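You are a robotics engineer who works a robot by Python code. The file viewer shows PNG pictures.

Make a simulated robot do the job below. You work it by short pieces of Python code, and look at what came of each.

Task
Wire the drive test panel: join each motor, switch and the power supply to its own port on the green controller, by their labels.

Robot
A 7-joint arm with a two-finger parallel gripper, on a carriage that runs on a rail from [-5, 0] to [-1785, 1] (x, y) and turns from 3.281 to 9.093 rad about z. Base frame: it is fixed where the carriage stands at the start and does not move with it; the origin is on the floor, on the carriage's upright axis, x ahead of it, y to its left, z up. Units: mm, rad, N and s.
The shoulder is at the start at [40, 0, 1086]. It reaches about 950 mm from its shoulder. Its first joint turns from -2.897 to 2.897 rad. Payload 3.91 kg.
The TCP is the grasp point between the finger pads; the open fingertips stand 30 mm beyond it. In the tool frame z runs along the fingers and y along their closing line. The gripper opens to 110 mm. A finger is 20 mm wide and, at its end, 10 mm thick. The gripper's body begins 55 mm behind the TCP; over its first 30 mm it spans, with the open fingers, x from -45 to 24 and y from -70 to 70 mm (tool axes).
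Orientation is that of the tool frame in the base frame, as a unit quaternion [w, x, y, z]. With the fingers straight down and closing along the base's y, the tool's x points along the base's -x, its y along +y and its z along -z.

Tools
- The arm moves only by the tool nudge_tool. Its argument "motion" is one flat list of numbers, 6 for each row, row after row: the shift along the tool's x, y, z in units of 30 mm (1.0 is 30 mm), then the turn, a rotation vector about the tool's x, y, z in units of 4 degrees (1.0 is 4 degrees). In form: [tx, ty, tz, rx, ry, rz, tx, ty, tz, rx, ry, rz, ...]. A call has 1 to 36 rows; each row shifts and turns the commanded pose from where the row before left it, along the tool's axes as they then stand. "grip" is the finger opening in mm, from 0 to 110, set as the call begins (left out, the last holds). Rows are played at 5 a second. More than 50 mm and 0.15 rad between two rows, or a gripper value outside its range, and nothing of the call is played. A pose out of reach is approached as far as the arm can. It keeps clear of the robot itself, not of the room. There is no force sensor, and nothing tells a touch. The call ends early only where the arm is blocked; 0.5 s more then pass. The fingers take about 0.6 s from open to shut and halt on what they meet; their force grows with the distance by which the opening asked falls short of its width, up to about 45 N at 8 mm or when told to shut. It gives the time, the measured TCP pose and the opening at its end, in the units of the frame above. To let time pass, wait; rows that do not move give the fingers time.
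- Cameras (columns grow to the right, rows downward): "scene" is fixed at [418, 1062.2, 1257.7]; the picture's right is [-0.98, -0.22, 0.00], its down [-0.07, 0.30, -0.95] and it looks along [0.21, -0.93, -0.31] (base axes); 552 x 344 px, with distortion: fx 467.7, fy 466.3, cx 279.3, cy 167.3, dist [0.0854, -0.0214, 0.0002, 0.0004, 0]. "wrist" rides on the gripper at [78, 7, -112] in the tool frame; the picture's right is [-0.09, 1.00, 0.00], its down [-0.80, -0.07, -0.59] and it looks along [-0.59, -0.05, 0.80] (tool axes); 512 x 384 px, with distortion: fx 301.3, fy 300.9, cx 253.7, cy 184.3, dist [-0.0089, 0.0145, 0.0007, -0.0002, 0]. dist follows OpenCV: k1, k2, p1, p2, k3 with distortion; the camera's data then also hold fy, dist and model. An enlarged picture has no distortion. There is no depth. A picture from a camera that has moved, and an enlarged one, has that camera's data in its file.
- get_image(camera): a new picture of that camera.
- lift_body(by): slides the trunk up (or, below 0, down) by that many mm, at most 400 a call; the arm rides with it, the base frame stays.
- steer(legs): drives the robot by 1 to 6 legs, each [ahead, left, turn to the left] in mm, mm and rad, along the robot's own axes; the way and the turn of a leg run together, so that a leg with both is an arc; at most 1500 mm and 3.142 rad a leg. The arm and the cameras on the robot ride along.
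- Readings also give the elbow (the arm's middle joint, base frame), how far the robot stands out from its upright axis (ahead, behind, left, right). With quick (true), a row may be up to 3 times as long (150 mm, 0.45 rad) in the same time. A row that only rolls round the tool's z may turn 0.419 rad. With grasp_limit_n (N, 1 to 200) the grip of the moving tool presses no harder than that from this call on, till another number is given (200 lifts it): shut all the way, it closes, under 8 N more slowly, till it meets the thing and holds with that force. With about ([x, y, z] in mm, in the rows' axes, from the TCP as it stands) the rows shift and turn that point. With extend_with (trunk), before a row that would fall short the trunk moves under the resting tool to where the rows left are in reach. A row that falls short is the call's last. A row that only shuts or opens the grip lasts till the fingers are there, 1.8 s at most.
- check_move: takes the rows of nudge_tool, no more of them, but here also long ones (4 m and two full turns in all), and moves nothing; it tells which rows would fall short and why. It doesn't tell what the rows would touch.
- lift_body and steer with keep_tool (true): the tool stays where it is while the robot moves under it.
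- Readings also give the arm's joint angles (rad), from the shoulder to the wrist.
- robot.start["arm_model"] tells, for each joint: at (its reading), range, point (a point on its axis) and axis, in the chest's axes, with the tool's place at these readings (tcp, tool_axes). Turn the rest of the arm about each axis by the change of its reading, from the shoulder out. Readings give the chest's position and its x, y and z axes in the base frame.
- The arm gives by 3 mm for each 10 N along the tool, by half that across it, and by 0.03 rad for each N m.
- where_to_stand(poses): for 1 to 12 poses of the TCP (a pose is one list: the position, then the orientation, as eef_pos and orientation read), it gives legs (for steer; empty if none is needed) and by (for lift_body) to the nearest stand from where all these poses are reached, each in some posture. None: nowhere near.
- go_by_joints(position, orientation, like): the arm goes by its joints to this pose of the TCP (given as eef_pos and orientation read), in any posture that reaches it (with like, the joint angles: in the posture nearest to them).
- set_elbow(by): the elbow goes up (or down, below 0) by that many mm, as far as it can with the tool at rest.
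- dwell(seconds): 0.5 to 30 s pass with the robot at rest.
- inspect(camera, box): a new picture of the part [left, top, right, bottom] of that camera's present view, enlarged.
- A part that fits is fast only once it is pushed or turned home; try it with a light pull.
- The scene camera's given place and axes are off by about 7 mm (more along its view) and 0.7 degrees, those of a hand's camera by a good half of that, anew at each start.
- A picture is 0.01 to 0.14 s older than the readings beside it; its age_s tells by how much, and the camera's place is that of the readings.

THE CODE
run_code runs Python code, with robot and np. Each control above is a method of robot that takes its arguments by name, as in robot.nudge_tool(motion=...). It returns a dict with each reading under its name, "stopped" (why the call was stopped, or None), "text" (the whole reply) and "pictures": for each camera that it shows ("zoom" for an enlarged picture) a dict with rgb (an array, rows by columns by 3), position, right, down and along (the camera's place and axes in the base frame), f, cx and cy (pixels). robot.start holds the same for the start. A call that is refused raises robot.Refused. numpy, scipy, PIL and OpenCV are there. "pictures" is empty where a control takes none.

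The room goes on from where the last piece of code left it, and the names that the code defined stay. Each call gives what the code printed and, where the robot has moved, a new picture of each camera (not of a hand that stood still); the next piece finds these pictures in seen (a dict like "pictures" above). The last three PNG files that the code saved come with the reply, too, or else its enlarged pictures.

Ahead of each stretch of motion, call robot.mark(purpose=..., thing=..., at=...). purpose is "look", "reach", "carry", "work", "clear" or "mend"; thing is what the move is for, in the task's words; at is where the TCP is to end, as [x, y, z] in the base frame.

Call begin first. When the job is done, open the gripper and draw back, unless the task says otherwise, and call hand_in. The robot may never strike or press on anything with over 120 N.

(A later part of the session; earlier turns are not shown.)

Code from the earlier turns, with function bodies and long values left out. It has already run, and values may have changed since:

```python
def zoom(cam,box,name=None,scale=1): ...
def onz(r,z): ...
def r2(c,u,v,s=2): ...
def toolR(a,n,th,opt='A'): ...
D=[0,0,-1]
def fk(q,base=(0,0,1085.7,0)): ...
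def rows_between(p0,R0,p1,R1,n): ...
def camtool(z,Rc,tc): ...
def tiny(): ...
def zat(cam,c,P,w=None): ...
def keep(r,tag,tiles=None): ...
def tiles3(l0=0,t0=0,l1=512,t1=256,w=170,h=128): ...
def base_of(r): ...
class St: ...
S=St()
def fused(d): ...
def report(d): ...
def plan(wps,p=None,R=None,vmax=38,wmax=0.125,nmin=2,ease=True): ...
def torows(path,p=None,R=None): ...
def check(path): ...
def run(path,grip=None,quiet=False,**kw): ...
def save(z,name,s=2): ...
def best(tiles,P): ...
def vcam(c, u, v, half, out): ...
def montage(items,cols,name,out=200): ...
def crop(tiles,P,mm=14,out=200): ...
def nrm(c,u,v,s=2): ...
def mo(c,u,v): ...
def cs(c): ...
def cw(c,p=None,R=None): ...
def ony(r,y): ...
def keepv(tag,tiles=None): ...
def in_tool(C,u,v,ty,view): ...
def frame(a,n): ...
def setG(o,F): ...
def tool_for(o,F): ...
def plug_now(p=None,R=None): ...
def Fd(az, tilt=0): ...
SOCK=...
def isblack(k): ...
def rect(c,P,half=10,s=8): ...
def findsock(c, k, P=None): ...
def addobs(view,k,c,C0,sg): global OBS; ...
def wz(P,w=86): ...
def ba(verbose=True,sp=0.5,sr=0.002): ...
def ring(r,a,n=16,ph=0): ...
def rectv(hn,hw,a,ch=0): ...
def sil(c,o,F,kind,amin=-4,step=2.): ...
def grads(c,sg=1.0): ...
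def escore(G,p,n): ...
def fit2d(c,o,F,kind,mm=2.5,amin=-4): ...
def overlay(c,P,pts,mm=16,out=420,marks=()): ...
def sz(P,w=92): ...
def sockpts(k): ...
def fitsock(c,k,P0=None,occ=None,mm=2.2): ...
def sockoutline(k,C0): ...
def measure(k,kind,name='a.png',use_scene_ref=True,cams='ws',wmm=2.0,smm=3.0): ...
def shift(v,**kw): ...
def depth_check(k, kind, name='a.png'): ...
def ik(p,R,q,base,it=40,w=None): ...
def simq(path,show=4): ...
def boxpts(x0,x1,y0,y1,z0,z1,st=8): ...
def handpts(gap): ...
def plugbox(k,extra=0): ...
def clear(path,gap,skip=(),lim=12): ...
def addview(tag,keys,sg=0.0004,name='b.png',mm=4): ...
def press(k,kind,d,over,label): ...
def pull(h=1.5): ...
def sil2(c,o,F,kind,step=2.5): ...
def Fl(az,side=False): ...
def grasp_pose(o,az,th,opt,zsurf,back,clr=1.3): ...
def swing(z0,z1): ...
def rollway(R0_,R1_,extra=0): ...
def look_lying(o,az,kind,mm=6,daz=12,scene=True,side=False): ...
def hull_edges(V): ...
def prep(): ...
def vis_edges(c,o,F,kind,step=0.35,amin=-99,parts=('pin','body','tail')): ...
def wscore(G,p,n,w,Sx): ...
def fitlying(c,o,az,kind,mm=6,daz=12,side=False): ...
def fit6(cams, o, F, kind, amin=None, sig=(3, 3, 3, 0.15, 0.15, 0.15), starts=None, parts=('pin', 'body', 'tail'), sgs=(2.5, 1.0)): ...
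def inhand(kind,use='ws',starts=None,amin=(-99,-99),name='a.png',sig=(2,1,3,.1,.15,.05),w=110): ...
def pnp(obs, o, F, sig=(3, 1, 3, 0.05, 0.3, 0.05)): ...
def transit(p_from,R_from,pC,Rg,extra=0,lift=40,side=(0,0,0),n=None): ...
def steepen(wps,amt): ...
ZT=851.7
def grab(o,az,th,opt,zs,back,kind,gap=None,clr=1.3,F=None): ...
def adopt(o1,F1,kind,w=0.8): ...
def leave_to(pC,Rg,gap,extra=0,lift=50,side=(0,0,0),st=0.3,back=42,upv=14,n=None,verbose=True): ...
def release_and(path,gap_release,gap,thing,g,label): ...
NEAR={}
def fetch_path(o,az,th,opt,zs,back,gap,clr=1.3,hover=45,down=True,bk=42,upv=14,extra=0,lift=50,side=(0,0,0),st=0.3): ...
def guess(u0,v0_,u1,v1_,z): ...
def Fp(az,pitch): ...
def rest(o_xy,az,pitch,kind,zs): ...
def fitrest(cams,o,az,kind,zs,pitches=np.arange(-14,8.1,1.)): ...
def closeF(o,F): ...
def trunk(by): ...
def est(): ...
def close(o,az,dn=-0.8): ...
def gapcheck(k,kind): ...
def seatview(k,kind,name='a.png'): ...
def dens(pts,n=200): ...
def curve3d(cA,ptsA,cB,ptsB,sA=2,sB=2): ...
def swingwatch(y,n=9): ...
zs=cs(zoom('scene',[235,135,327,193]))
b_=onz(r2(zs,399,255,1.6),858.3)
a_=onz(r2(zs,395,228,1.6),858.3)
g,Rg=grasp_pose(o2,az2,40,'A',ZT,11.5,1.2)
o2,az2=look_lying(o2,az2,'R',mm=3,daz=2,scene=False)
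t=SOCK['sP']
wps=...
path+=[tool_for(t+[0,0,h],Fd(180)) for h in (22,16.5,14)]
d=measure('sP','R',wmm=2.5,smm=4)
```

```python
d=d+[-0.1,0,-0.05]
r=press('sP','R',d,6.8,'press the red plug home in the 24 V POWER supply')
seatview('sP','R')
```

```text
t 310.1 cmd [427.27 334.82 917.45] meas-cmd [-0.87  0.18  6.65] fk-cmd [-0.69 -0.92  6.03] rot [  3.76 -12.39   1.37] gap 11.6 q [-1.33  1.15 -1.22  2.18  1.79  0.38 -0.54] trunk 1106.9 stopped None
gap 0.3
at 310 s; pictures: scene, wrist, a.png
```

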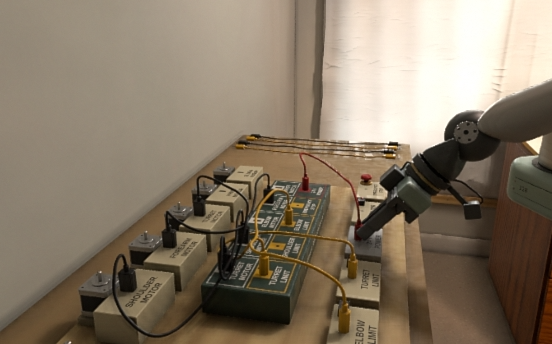

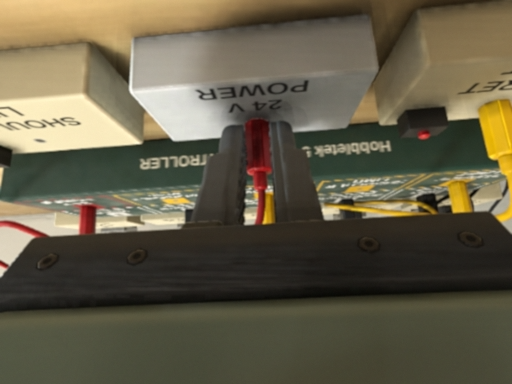

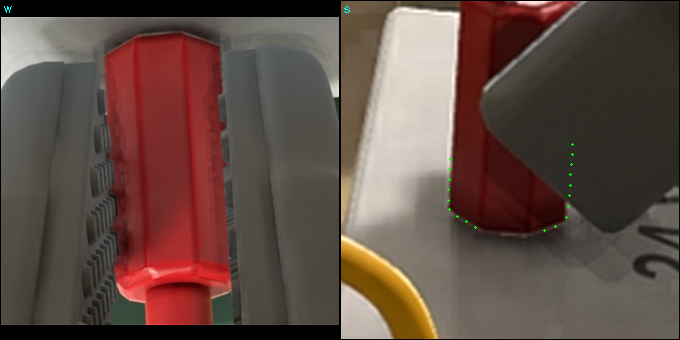

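```python
r=pull(1.7);print('gap',gapcheck('sP','R'))
plugbox('sP',10)
o2,az2=NEAR['Y3'];o2=o2+[1.5,0,0];g,Rg=grasp_pose(o2,az2,40,'A',ZT,11.5,1.2)
pA=S.p-42*S.R[:,2]+[0,0,25]
path=plan([(pA,S.R),(np.array([450,150,1100.]),toolR(D,(-1,0,0),3,'A'))],vmax=36);print(check(path),clear(path,24))
r=release_and(path,24,26,'yellow cable for the SHOULDER LIMIT, near plug',g,'red plug in the 24 V POWER supply')
zw=cw(robot.get_image(camera='wrist')['pictures']['wrist']);save(zw,'b.png',2)
zs=cs(zoom('scene',[240,135,400,245]));save(zs,'c.png',2)
```

```text
t 310.8 cmd [427.27 334.82 925.95] meas-cmd [-0.37  0.28 -1.45] fk-cmd [ 0.43 -0.03 -1.93] rot [-0.68  2.13  1.88] gap 11.6 q [-1.33  1.13 -1.22  2.18  1.75  0.39 -0.52] trunk 1105.3 stopped None
gap 0.3
every row is in reach {('finger', 'plugsP'): (5.0, 0)}
t 313.8 cmd [ 450.  150. 1100.] meas-cmd [-1.2 -1.1 -0.6] fk-cmd [-1.43 -0.63 -1.22] rot [-2.05 -1.63  1.95] gap 25.8 q [-0.94  0.7  -1.54  1.99  0.77  1.19 -0.4 ] trunk 1105.8 stopped None
at 314 s; pictures: scene, wrist, b.png, c.png
```

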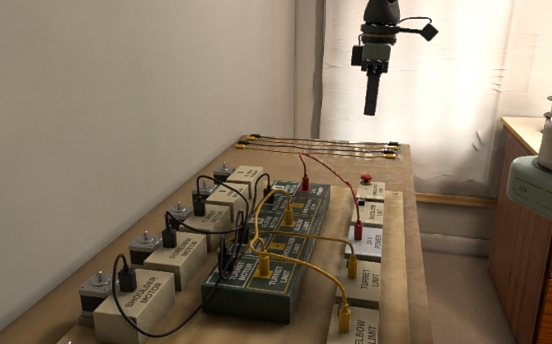

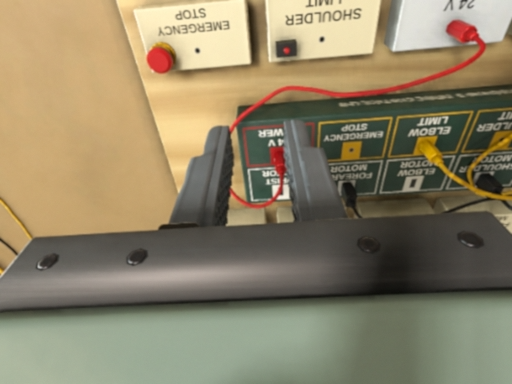

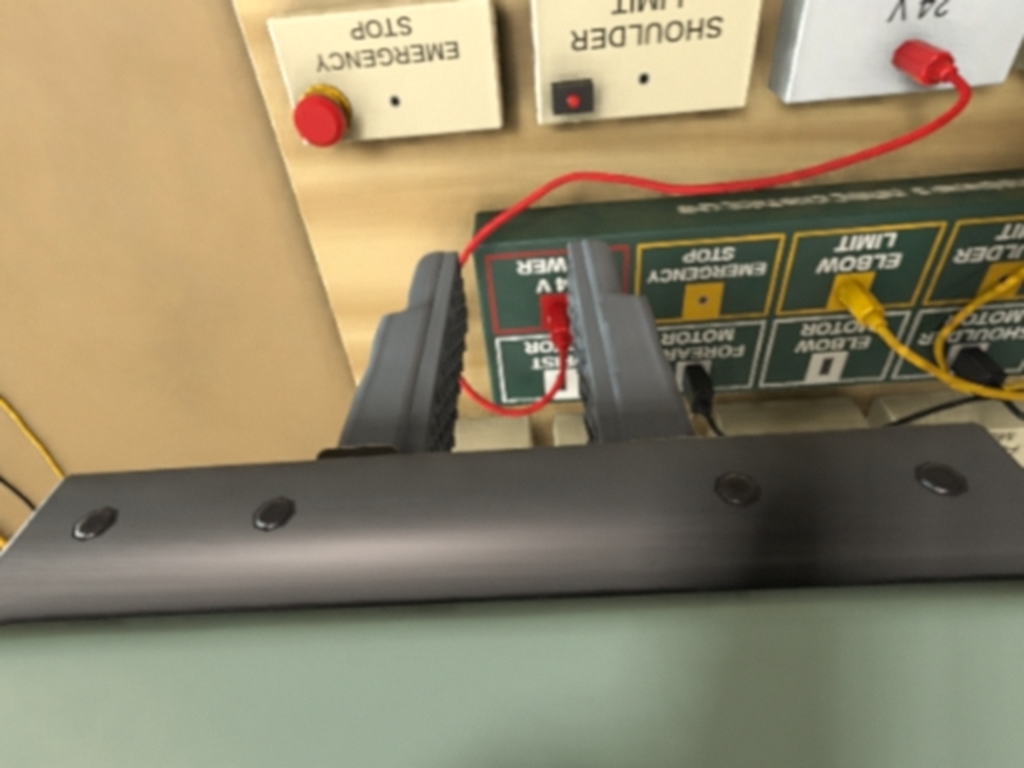

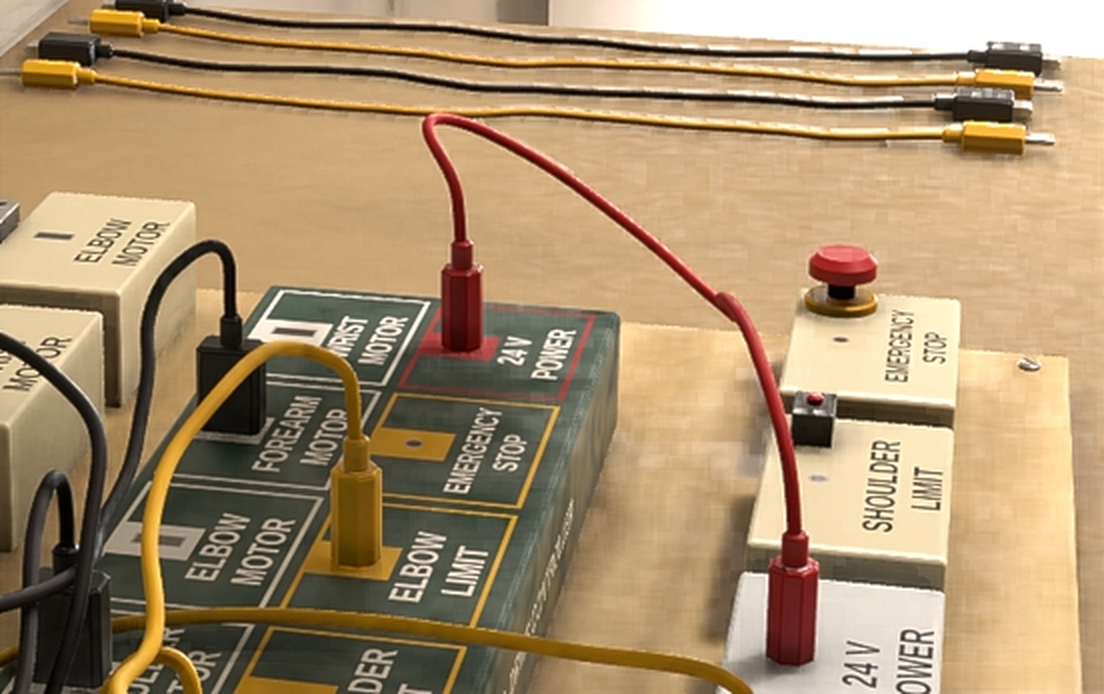

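```python
g,Rg,path=fetch_path(o2,az2,40,'A',ZT,12,26,clr=1.1,bk=0,upv=1,lift=10,st=0.2)
r=run(path,grip=26)
o2,az2=look_lying(o2,az2,'Y',mm=3,daz=2,scene=False);print(S.R.T@(o2-S.p));e=est()
```

```text
17 every row is in reach {('finger', 'table'): (1.6, 16)}
t 317.5 cmd [ 421.51 -276.58  879.74] meas-cmd [-3.11 -1.32  0.86] fk-cmd [-2.03 -0.67 -0.52] rot [ 3.96 -5.36 -2.02] gap 25.8 q [ 0.45  1.38 -1.04  1.35  0.47  1.57 -0.96] trunk 1107.1 stopped None
wrist [ 388.2  -275.98  858.3 ] 179.75
[ 4.99  0.17 39.31]
eef,cam,fk - cmd [-3.11 -1.32  0.86 -3.36 -0.85 -0.19 -2.03 -0.67 -0.52] mean [-2.83 -0.95  0.05]
at 318 s; pictures: scene, wrist, a.png
```

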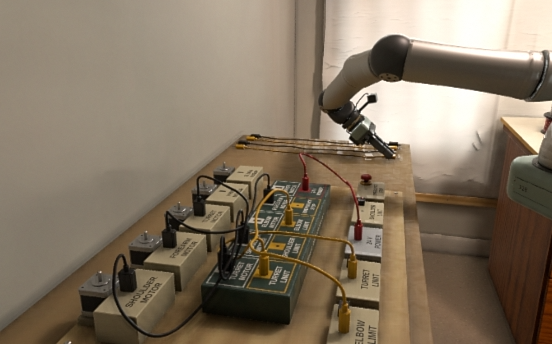

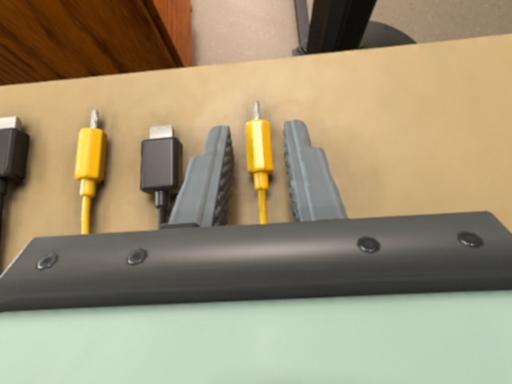

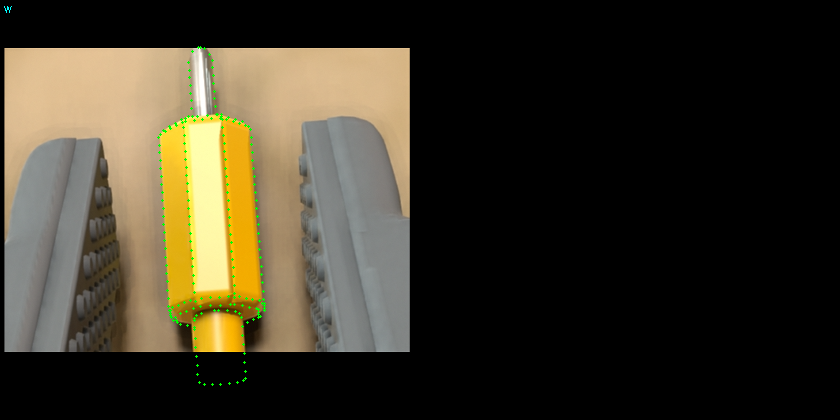

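```python
close(o2,az2,-0.4)
t=SOCK['sSL']
wps=[tool_for((392,-276,900),Fd(180,88)),tool_for((405,-262,1020),Fd(180,55)),tool_for((425,-190,1090),Fd(180,25)),tool_for((440,30,1055),Fd(180,5)),tool_for((448,200,975),Fd(180,0)),tool_for(t+[0,0,34],Fd(180))]
path=plan(wps,vmax=32);path+=[tool_for(t+[0,0,h],Fd(180)) for h in (26,20,17.5)]
print(len(path),check(path),clear(path+[tool_for(t,Fd(180))],12));simq(path,6)
robot.mark(purpose='carry',thing='shoulder limit cable, first plug, to the SHOULDER LIMIT switch',at=list(tool_for(t,Fd(180))[0]))
r=run(path)
d=measure('sSL','Y',wmm=2.5,smm=4)
```

```text
t 318.1 cmd [ 421.51 -276.58  879.74] meas-cmd [-2.91 -1.12  0.66] fk-cmd [-1.43 -0.24 -0.93] rot [ 4.13  2.74 -6.48] gap 11.9 q [ 0.45  1.38 -1.04  1.34  0.46  1.57 -0.95] trunk 1107.1 stopped None
30 every row is in reach {('finger', 'sSL'): (3.7, 30), ('finger', 'swsSL'): (8.8, 30)}
0 [ 0.43  1.35 -1.05  1.35  0.45  1.58 -0.97] elbow [ 412.   10. 1170.] 0.000
6 [ 0.27  0.84 -1.22  1.71  0.57  1.33 -1.13] elbow [ 327.   51. 1352.] 0.000
12 [-0.62  0.29 -1.77  2.21  0.78  0.78 -1.12] elbow [ 113.   95. 1473.] 0.000
18 [-1.27  0.51 -1.91  2.5   1.35  0.5  -1.17] elbow [  35.  196. 1445.] 0.000
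24 [-1.27  0.8  -1.37  2.45  2.    0.37 -1.18] elbow [  18.  300. 1365.] 0.000
29 [-1.21  1.01 -1.27  2.44  2.22  0.51 -1.24] elbow [  27.  349. 1298.] 0.000
t 324.5 cmd [428.89 213.02 942.32] meas-cmd [ 0.81  0.68 -0.42] fk-cmd [ 0.02 -1.68 -0.02] rot [ 5.13  2.13 -2.39] gap 11.9 q [-1.22  1.04 -1.29  2.44  2.18  0.54 -1.19] trunk 1105.5 stopped None
w plug shift mm [-0.22 -0.25] socket shift mm [-0.34 -1.3 ]
s plug shift mm [-1.72 -0.44] socket shift mm [-0.05 -0.08]
tip - socket [ 1.68 -0.    4.44] correction [ 1.68 -0.    0.24] resid [ 0.   -0.01  0.01 -0.  ]
at 325 s; pictures: scene, wrist, a.png
```

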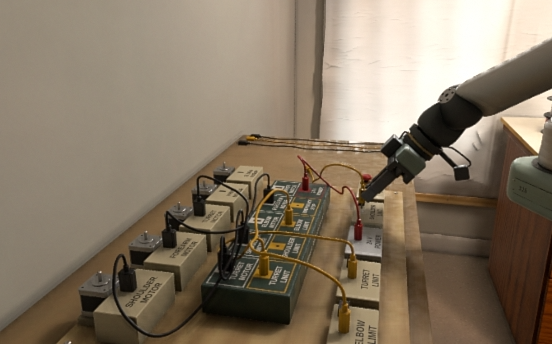

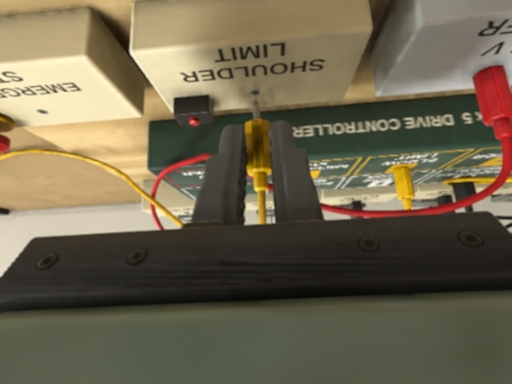

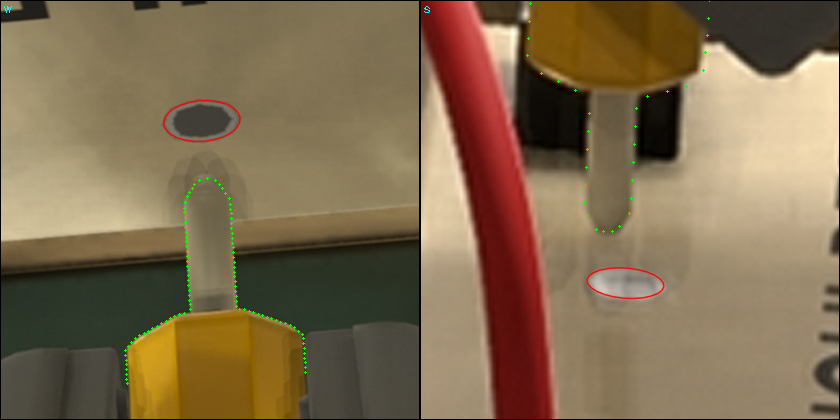

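```python
r=press('sSL','Y',d,6.5,'press the yellow plug home in the SHOULDER LIMIT switch')
seatview('sSL','Y')
zs=cs(zoom('scene',[270,135,380,204]));save(zs,'b.png',1.6)
```

```text
t 326.5 cmd [427.22 213.02 918.08] meas-cmd [-0.02 -0.82  6.52] fk-cmd [-1.55 -2.24  4.09] rot [  7.69 -10.52  -3.59] gap 11.9 q [-1.21  1.13 -1.26  2.44  2.28  0.58 -1.2 ] trunk 1104.9 stopped None
gap 0.3
at 327 s; pictures: scene, wrist, a.png, b.png
```

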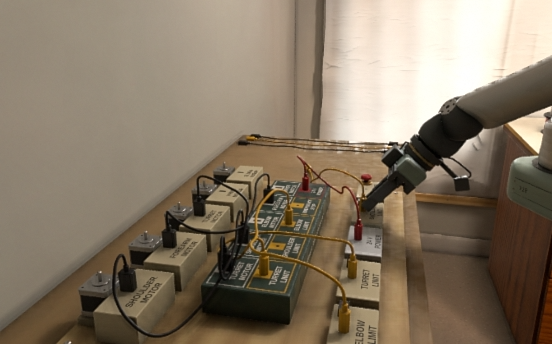

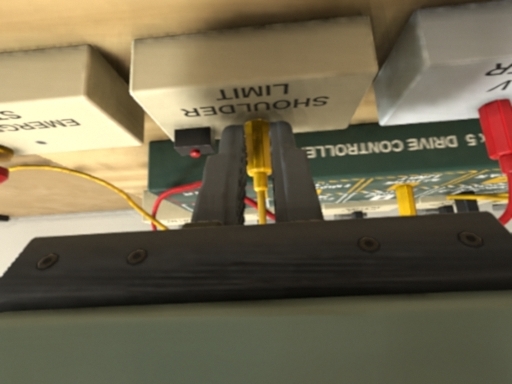

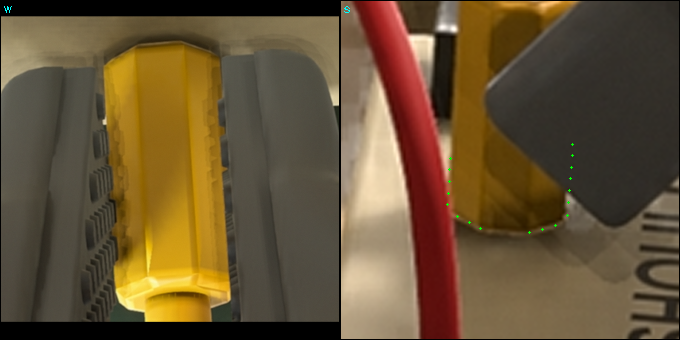

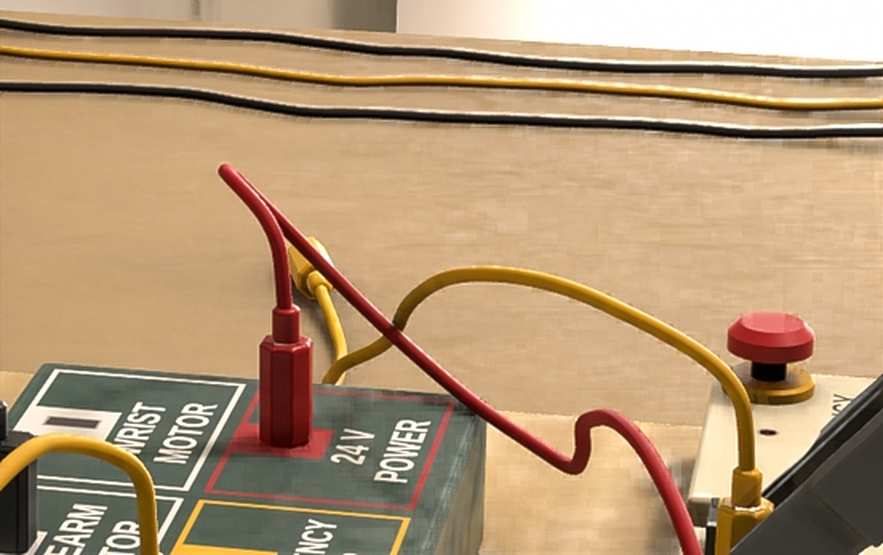

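```python
r=pull(1.7);print('gap',gapcheck('sSL','Y'))
plugbox('sSL',10)
b_=onz(r2(zs,314,278,1.6),858.3);a_=onz(r2(zs,305,252,1.6),858.3);az2=np.degrees(np.arctan2(*(a_-b_)[1::-1]));print(a_,b_,az2)
o2=b_+28*Fl(az2)[:,2]
g,Rg,path=fetch_path(o2,az2,40,'A',ZT,11.5,24,hover=50,down=False,lift=70,upv=35)
simq(path,6)
r=release_and(path,21,24,'shoulder limit cable, second plug',g,'yellow plug in the SHOULDER LIMIT switch')
o2,az2=look_lying(o2,az2,'Y',mm=8,daz=10)
```

```text
t 327.1 cmd [427.22 213.02 926.28] meas-cmd [ 0.08 -0.52 -1.28] fk-cmd [-1.77 -1.84 -1.81] rot [ 3.25  2.13 -3.07] gap 11.9 q [-1.21  1.1  -1.26  2.44  2.25  0.57 -1.19] trunk 1105.0 stopped None
gap 0.3
[ 616.05 -133.1   858.3 ] [ 608.47 -106.63  858.3 ] -74.03661152649597
20 every row is in reach {('finger', 'table'): (1.8, 20), ('finger', 'plugsSL'): (4.8, 0)}
0 [-1.25  1.04 -1.3   2.46  2.19  0.53 -1.18] elbow [  11.  352. 1289.] 0.000
6 [-1.08  0.72 -1.47  2.29  1.    0.5  -1.02] elbow [  68.  273. 1387.] 0.000
12 [-0.6   0.8  -1.24  2.04  0.64  0.53 -1.61] elbow [ 194.  252. 1361.] 0.000
18 [-0.32  1.2  -1.13  1.77  0.36  0.48 -1.91] elbow [ 304.  258. 1229.] 0.000
19 [-0.31  1.23 -1.13  1.75  0.34  0.47 -1.92] elbow [ 310.  258. 1216.] 0.000
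t 332.2 cmd [ 606.69 -100.4   929.94] meas-cmd [-1.79 -0.8   0.06] fk-cmd [ 0.55 -1.43 -1.15] rot [ 2.79  0.48 -3.06] gap 23.5 q [-0.32  1.25 -1.15  1.76  0.39  0.47 -1.96] trunk 1106.2 stopped None
wrist [ 618.17 -132.8   858.3 ] -71.28661152649597
scene [ 615.59 -130.78  858.3 ] -72.78661152649597
at 332 s; pictures: scene, wrist, a.png
```

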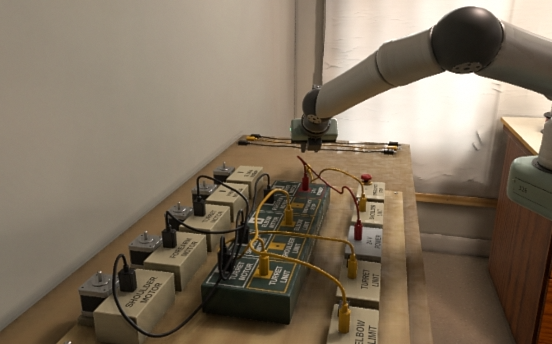

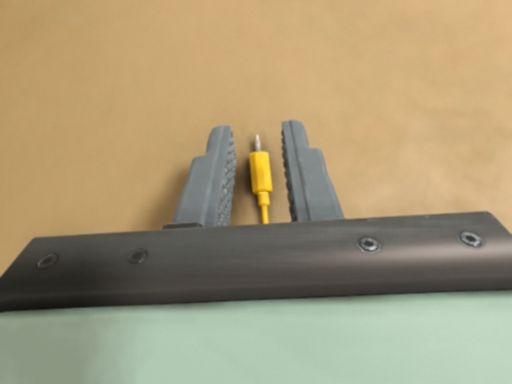

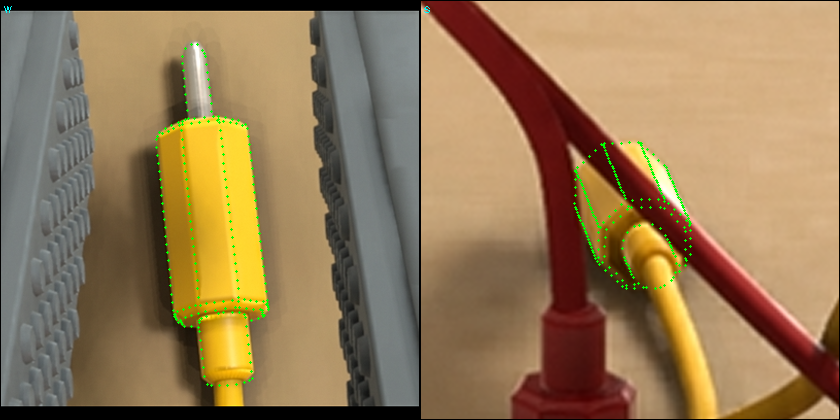

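```python
g,Rg=grasp_pose(o2,az2,40,'A',ZT,12,1.2)
r=run(plan([(g+[0,0,18],Rg),(g,Rg)],vmax=18),quiet=True)
o2,az2=look_lying(o2,az2,'Y',mm=3,daz=2,scene=False);print(S.R.T@(o2-S.p))
close(o2,az2,-0.4)
t=SOCK['cSL']
wps=[tool_for((612,-122,900),Fd(288,87)),tool_for((560,-40,1060),Fd(265,58)),tool_for((500,160,1150),Fd(222,28)),tool_for((530,370,1100),Fd(180,6)),tool_for((566,448,1020),Fd(168,0))]
path=plan(wps,vmax=36)
print(len(path),check(path),clear(path+[tool_for(t,Fd(168)),tool_for(t+[-4,32,20],Fd(168))],12));simq(path,6)
robot.mark(purpose='carry',thing='shoulder limit cable, second plug, to the SHOULDER LIMIT port',at=list(tool_for(t,Fd(168))[0]))
r=run(path)
zs=cs(zoom('scene',[210,150,380,300]));save(zs,'c.png',2)
```

```text
wrist [ 617.87 -133.2   858.3 ] -71.28661152649597
[ 6.16  0.42 40.86]
t 334.0 cmd [606.95 -99.67 879.84] meas-cmd [-0.35 -0.03 -0.44] fk-cmd [ 0.46 -1.81 -0.83] rot [ 3.15 -0.62 -6.34] gap 11.9 q [-0.29  1.31 -1.07  1.76  0.4   0.37 -1.93] trunk 1106.2 stopped None
27 every row is in reach {('finger', 'ctrl'): (5.6, 27)}
0 [-0.3   1.26 -1.08  1.78  0.39  0.39 -1.96] elbow [ 317.  259. 1205.] 0.000
6 [-0.33  0.81 -1.19  1.66  0.4   1.05 -1.95] elbow [ 256.  203. 1359.] 0.000
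12 [-0.59  0.56 -1.36  1.69  0.61  1.37 -1.39] elbow [ 166.  185. 1424.] 0.000
18 [-1.1   0.7  -1.62  1.83  0.93  1.06 -0.63] elbow [  68.  261. 1399.] 0.000
24 [-1.14  1.25 -1.59  1.54  1.08  0.95  0.29] elbow [  51.  381. 1226.] 0.000
26 [-1.1   1.35 -1.58  1.44  1.07  0.96  0.44] elbow [  66.  390. 1190.] 0.000
t 339.9 cmd [ 544.5   452.42 1055.26] meas-cmd [-0.1   0.18  0.44] fk-cmd [-0.25 -0.07 -0.51] rot [-0.46 -0.05 -6.16] gap 11.9 q [-1.09  1.35 -1.58  1.44  1.07  0.96  0.45] trunk 1107.5 stopped None
at 340 s; pictures: scene, wrist, a.png, c.png
```

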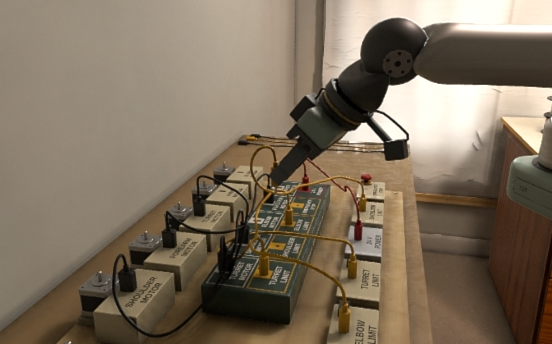

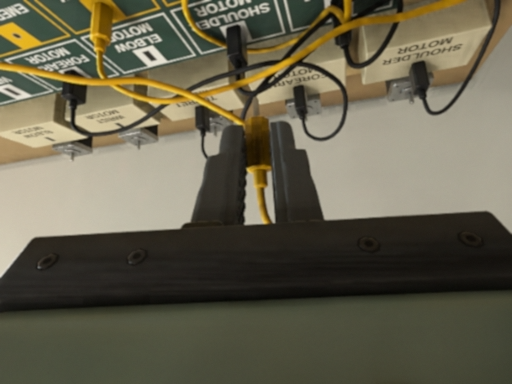

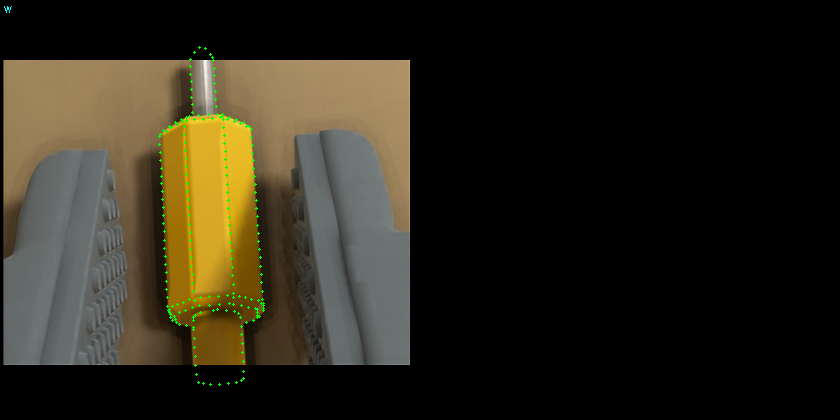

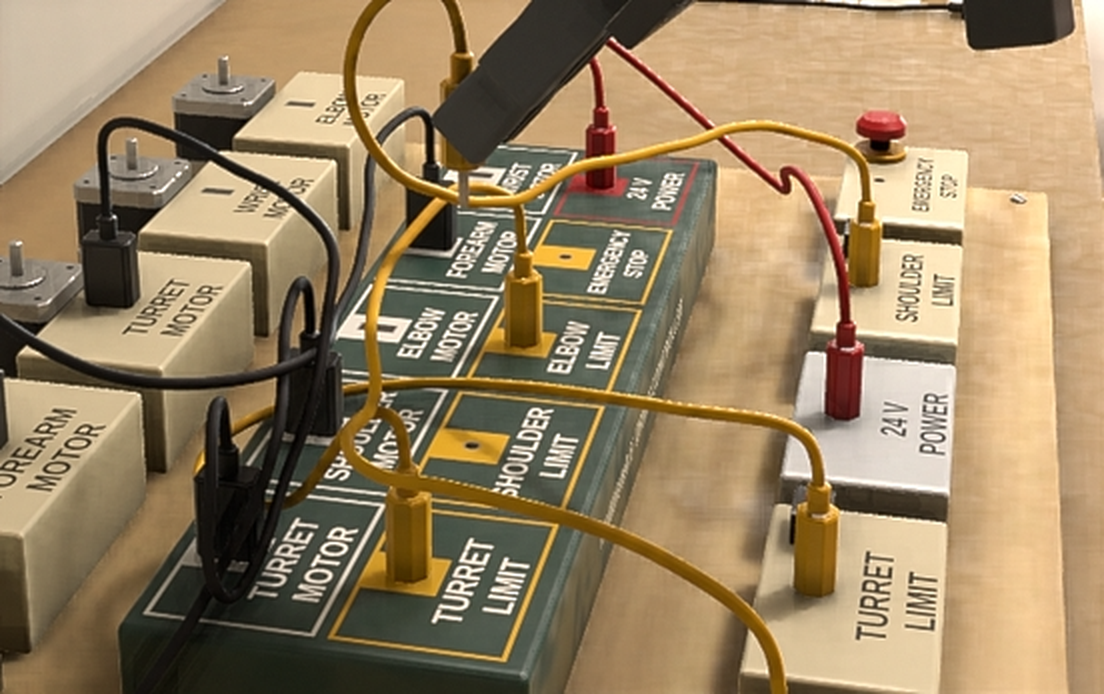

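```python
wps=[tool_for((563,452,975),Fd(168)),tool_for((565,448,t[2]+24),Fd(168)),tool_for(t+[-1,12,19],Fd(168)),tool_for(t+[0,0,17.8],Fd(168))]
r=run(plan(wps,vmax=16))
d=measure('cSL','Y',wmm=2.5,smm=4)
zs=cs(zoom('scene',[225,180,345,290]));save(zs,'c.png',1.6)
```

```text
t 342.1 cmd [549.27 422.75 960.33] meas-cmd [-0.07  0.75  0.77] fk-cmd [-0.04  0.02  0.05] rot [ 0.73 -0.17 -3.61] gap 11.9 q [-1.1   1.44 -1.46  1.56  1.21  0.8   0.36] trunk 1106.0 stopped None
w plug shift mm [-0.34 -0.2 ] socket shift mm [ 0.09 -1.27]
s plug shift mm [ 0.17 -0.51] socket shift mm [0.01 0.02]
tip - socket [ 0.05 -0.43  5.21] correction [ 0.05 -0.43  0.71] resid [ 0.07 -0.32 -0.11 -0.31]
at 342 s; pictures: scene, wrist, a.png, c.png
```

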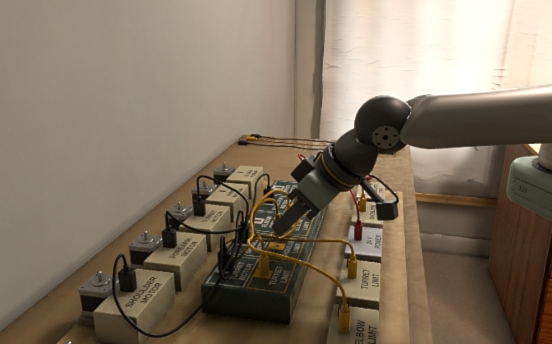

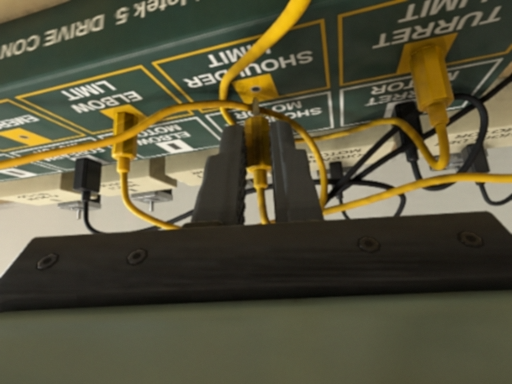

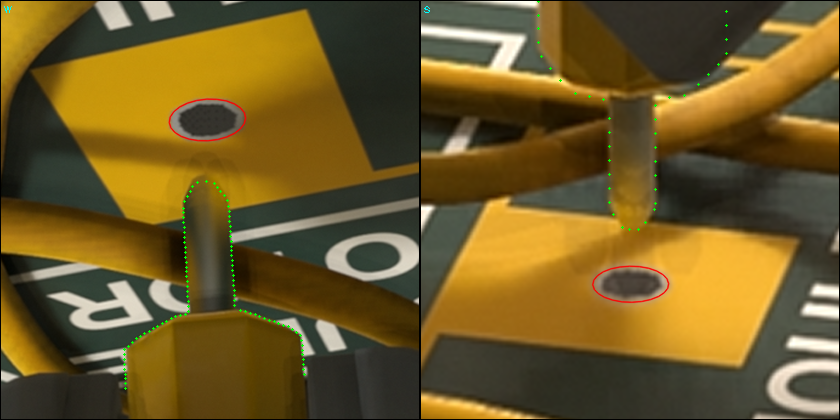

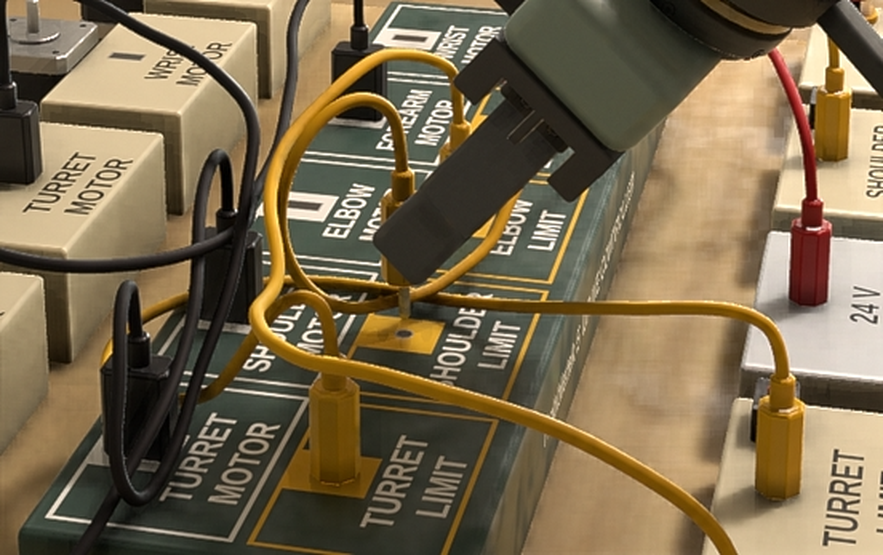

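```python
zw=cw(zoom('wrist',[170,50,340,178]));save(zw,'a.png',1.6)
zs=cs(zoom('scene',[240,212,315,260]));save(zs,'b.png',1.6)
```

```text
at 342 s; pictures: a.png, b.png
```

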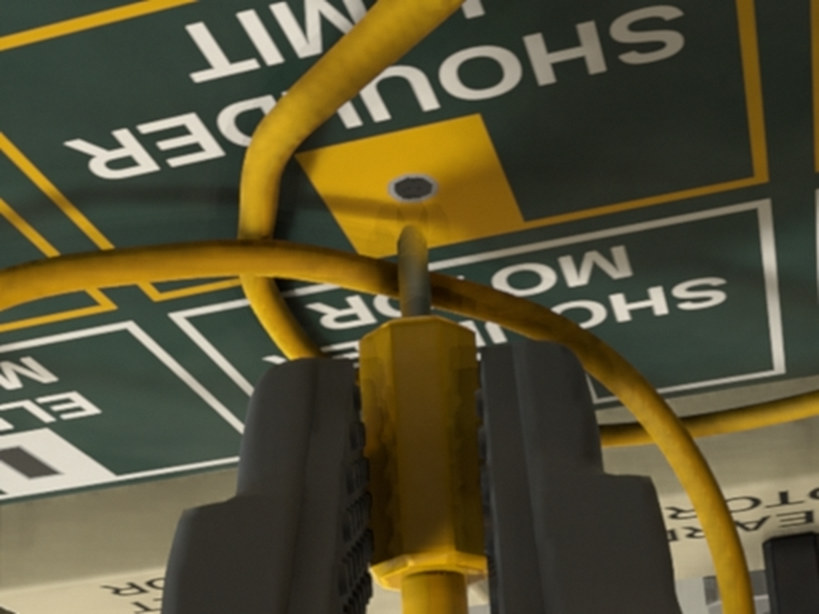

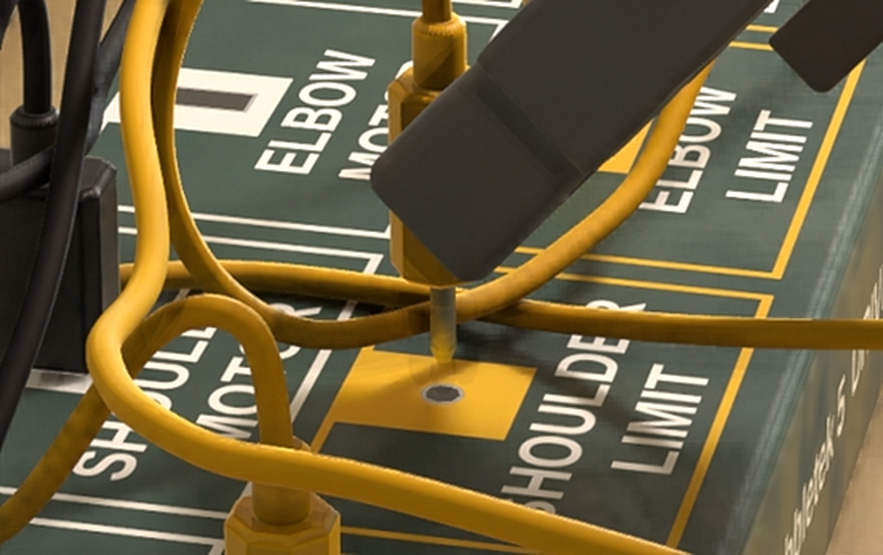

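```python
print(SOCK['cSL'])
curve3d(zw,[(10,288),(130,265),(260,258),(340,268),(390,280),(450,294),(520,316),(600,362),(670,440),(725,550)],zs,[(700,75),(660,150),(610,215),(540,268),(470,305),(400,327),(330,336),(270,315),(210,265),(172,190),(165,100),(185,20)],1.6,1.6)
print('TL');curve3d(zw,[(420,5),(340,75),(270,145),(258,220),(262,300),(295,345)],zs,[(880,335),(740,333),(600,325),(500,310),(400,292),(300,278),(200,274),(130,278)],1.6,1.6)
```

```text
[570.77 418.33 907.27]
(10, 288) [[554.0, 377.0, 919.0], [625.0, 333.0, 875.0]]
(130, 265) [[561.0, 388.0, 915.0], [606.0, 365.0, 887.0]]
(260, 258) [[578.0, 397.0, 907.0]]
(340, 268) [[575.0, 408.0, 912.0]]
(390, 280) [[574.0, 414.0, 916.0]]
(450, 294) [[572.0, 422.0, 920.0]]
(520, 316) [[565.0, 431.0, 927.0], [577.0, 429.0, 921.0]]
(600, 362) [[552.0, 440.0, 940.0], [586.0, 436.0, 924.0]]
(670, 440) [[540.0, 447.0, 953.0], [593.0, 443.0, 933.0]]
(725, 550) [[534.0, 450.0, 964.0], [599.0, 448.0, 945.0]]
TL
(420, 5) [[508.0, 435.0, 932.0]]
(340, 75) [[521.0, 426.0, 926.0]]
(270, 145) [[541.0, 412.0, 917.0]]
(258, 220) [[560.0, 403.0, 912.0]]
(262, 300) [[583.0, 395.0, 910.0]]
(295, 345) [[596.0, 395.0, 910.0]]
at 342 s; pictures: none, as the robot has not moved
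```

```python
robot.mark(purpose='mend',thing='swing the cable loop away from the SHOULDER LIMIT port',at=list(tool_for(t+[0,0,18],Fd(135))[0]))
path=[tool_for(t+[0,0,17.8],Fd(a)) for a in (165,159,152,145,139,135)]
print(check(path),clear(path+[tool_for(t,Fd(135))],12))
r=run(path)
zw=cw(zoom('wrist',[170,50,340,178]));save(zw,'a.png',1.6)
zs=cs(zoom('scene',[240,212,315,260]));save(zs,'b.png',1.6)
```

```text
every row is in reach {('finger', 'ctrl'): (5.6, 6)}
t 343.7 cmd [555.15 433.74 960.33] meas-cmd [-0.35 -0.54  1.27] fk-cmd [ 0.26 -1.11 -1.17] rot [-0.34 -4.08  2.02] gap 11.9 q [-0.93  1.58 -1.62  1.15  0.97  1.28  1.15] trunk 1104.1 stopped None
at 344 s; pictures: scene, wrist, a.png, b.png
```

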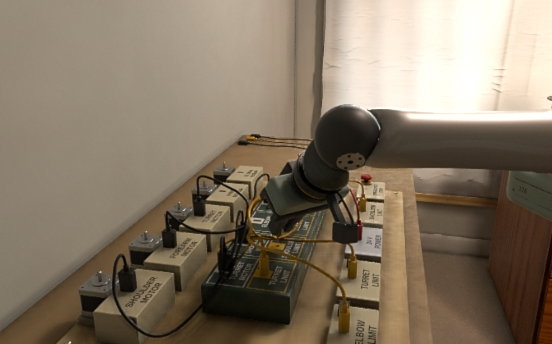

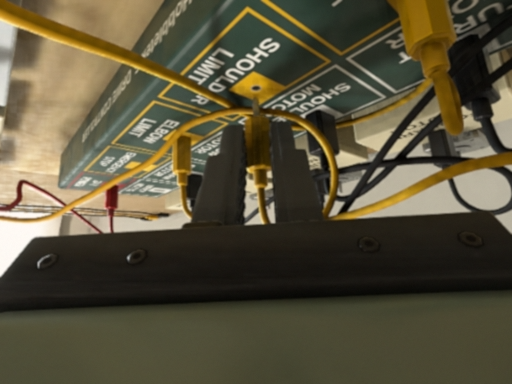

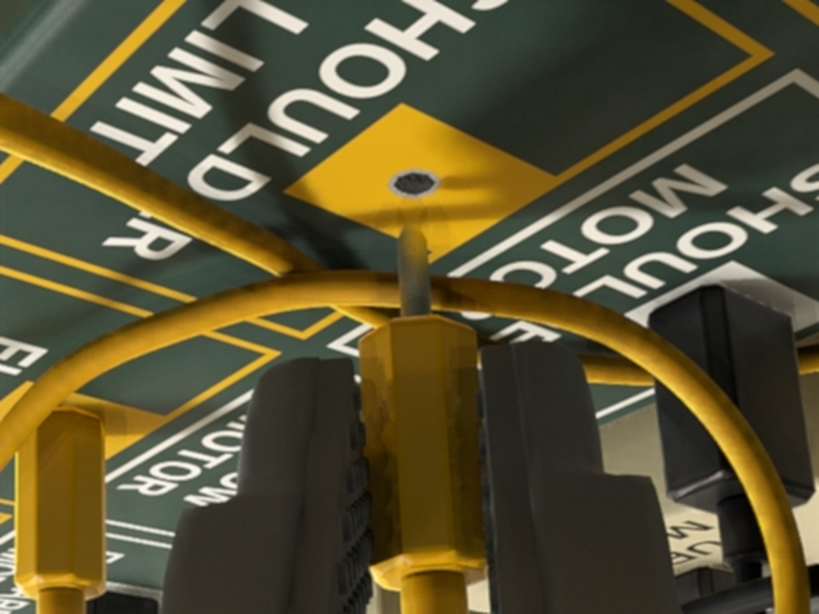

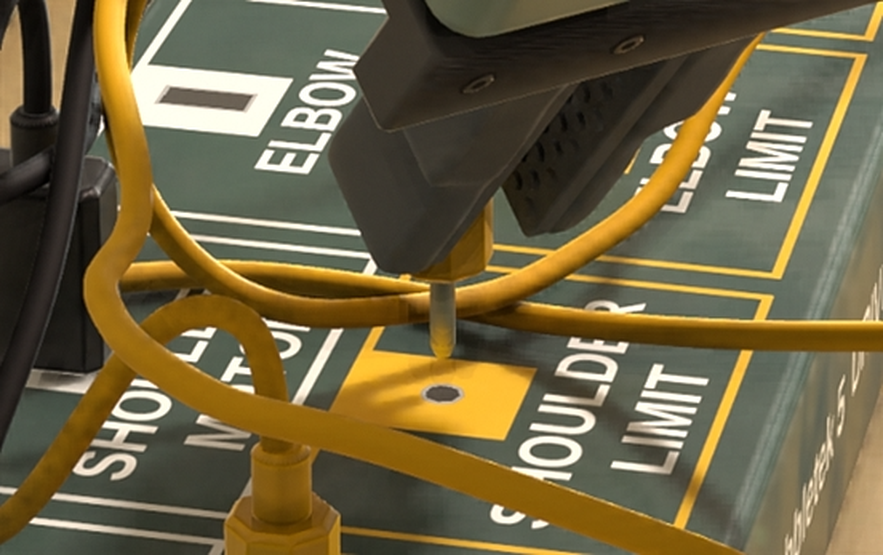

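```python
wpts=[(20,430),(100,360),(200,310),(300,288),(380,287),(460,292),(540,305),(620,335),(700,390),(760,470),(790,580)]
spts=[(750,45),(700,125),(660,190),(590,245),(520,288),(450,305),(380,313),(310,310),(250,293),(195,255),(155,205)]
import inspect as _i
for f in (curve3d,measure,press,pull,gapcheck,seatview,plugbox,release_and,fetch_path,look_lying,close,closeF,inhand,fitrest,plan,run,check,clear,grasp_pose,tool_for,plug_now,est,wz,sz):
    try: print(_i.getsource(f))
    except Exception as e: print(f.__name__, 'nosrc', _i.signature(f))
print(curve3d(zw,wpts,zs,spts,1.6,1.6))
print(SOCK['cSL'])
```

```text
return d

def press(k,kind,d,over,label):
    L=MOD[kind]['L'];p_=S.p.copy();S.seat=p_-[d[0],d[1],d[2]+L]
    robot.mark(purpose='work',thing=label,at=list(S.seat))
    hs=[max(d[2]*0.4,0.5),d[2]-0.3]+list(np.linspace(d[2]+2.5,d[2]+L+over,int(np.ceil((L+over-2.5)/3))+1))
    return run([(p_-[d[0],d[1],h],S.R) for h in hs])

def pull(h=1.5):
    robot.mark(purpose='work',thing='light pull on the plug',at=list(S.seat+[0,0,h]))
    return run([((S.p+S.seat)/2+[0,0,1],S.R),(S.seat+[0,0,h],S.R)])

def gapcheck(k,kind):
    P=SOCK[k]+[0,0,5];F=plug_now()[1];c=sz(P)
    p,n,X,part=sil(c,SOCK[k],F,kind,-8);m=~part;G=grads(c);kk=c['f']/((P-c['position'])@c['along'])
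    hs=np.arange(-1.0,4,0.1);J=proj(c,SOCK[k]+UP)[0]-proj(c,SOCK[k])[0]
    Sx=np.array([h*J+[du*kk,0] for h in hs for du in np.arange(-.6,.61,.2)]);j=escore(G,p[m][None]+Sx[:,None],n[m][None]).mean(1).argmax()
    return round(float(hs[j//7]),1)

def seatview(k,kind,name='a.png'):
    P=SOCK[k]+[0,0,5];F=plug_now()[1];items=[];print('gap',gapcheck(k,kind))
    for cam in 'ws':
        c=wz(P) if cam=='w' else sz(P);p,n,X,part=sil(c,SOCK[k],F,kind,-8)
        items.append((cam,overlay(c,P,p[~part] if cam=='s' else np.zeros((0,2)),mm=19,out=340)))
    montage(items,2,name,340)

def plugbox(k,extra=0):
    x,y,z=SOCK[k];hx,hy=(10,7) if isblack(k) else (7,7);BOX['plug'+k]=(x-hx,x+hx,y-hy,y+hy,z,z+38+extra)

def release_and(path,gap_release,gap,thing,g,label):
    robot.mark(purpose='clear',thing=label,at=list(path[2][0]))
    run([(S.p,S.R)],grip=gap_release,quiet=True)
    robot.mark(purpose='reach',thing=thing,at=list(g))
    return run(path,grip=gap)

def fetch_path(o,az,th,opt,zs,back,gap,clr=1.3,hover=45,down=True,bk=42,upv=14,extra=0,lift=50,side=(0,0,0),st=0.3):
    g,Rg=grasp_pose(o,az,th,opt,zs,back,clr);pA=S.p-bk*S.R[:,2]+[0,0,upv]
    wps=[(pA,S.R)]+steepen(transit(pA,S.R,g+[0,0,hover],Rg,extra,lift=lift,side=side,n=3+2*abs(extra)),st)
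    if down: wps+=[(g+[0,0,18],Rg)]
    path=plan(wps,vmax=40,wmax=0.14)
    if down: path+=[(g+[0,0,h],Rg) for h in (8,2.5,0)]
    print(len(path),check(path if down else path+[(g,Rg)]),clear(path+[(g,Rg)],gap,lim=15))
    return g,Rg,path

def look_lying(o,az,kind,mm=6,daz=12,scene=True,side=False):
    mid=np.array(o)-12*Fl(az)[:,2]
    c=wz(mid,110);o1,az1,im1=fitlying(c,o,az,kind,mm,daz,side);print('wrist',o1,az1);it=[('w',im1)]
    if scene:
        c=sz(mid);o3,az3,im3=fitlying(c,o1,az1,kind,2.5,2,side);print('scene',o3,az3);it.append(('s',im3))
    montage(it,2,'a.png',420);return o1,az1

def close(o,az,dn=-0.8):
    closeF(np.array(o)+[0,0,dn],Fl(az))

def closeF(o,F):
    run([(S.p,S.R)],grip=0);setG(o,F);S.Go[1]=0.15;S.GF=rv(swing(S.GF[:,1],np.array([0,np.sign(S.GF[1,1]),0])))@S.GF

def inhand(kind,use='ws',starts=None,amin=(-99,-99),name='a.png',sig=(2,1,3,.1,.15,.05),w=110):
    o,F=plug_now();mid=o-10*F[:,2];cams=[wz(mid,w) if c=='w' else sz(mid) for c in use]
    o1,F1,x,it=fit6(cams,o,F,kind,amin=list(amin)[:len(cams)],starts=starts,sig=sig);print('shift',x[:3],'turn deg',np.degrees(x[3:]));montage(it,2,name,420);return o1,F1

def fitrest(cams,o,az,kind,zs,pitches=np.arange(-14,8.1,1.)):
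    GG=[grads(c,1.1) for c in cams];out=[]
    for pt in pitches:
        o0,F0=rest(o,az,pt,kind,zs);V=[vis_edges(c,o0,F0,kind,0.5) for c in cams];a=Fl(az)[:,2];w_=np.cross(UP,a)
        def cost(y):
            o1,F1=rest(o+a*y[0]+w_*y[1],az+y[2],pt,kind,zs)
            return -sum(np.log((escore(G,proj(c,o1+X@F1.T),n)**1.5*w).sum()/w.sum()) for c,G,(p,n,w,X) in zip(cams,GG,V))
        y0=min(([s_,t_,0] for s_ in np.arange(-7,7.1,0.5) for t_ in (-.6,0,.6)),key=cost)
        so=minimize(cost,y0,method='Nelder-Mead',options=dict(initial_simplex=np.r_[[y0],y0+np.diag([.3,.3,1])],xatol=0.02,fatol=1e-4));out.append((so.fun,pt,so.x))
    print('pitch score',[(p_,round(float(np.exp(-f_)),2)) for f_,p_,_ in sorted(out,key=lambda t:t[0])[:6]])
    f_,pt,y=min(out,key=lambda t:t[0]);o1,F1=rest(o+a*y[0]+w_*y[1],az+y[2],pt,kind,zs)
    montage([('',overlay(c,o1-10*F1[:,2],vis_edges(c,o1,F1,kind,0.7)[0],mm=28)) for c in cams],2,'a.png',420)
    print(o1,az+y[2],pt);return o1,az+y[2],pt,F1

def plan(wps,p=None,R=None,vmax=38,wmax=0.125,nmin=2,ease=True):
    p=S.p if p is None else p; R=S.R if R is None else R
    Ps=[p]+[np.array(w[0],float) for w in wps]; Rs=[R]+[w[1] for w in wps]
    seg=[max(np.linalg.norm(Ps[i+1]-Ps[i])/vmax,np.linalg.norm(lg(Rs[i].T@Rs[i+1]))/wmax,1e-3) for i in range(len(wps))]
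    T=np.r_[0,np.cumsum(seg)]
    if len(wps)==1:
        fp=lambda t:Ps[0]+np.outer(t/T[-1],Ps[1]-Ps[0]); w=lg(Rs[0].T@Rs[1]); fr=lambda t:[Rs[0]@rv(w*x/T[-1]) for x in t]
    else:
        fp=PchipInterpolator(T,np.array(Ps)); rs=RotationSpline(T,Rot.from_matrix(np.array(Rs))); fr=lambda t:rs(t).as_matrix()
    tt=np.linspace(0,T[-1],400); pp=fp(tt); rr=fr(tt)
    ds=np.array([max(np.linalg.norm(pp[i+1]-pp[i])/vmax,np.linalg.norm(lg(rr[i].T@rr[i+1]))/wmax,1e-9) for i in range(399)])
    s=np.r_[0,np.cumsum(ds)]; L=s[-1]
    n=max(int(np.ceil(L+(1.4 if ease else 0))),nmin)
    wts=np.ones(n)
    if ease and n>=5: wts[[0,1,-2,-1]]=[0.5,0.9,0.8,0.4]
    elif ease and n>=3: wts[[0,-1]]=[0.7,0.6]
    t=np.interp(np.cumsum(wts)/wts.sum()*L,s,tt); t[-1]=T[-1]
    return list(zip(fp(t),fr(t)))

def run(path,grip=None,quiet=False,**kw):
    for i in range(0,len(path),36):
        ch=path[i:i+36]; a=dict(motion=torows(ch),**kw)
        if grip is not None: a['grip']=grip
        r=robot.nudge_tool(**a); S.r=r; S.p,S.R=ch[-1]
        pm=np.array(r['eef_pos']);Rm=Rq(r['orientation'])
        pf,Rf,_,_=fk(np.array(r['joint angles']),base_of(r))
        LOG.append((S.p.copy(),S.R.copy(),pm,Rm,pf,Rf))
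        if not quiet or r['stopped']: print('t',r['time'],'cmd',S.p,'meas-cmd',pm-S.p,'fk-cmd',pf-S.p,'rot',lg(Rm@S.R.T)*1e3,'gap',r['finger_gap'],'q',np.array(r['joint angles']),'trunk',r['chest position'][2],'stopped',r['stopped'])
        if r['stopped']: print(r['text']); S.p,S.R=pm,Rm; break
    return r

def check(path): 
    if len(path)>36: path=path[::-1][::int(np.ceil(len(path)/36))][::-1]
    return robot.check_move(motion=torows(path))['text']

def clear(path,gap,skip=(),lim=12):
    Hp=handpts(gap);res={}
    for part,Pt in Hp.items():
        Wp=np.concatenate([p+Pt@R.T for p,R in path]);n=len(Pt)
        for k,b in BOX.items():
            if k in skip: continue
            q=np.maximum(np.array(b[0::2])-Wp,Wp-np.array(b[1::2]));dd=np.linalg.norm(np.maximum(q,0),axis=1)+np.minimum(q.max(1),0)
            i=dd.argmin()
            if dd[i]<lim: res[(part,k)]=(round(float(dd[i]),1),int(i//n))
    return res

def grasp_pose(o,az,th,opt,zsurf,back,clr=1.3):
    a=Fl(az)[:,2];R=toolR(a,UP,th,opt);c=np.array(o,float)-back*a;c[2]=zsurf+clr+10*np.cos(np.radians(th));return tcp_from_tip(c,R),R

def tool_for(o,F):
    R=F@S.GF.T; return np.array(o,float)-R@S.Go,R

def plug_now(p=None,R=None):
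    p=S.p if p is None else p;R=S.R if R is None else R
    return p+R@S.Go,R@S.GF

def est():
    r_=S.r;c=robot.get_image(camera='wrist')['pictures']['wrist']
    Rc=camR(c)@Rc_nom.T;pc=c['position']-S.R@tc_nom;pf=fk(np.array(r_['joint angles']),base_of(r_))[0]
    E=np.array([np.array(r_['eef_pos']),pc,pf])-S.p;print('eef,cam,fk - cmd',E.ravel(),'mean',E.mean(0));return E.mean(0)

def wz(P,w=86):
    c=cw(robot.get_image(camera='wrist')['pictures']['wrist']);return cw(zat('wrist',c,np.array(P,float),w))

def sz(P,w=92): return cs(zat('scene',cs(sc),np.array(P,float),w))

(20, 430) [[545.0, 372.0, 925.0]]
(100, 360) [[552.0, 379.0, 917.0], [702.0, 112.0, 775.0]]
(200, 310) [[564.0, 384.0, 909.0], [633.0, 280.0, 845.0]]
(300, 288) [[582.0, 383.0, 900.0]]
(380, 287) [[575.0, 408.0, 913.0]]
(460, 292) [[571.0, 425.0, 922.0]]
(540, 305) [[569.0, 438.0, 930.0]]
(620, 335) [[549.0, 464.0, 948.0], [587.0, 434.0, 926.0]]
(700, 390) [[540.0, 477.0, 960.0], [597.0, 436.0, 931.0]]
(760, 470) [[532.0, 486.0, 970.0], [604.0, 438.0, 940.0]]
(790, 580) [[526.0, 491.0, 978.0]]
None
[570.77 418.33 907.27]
at 344 s; pictures: none, as the robot has not moved
```

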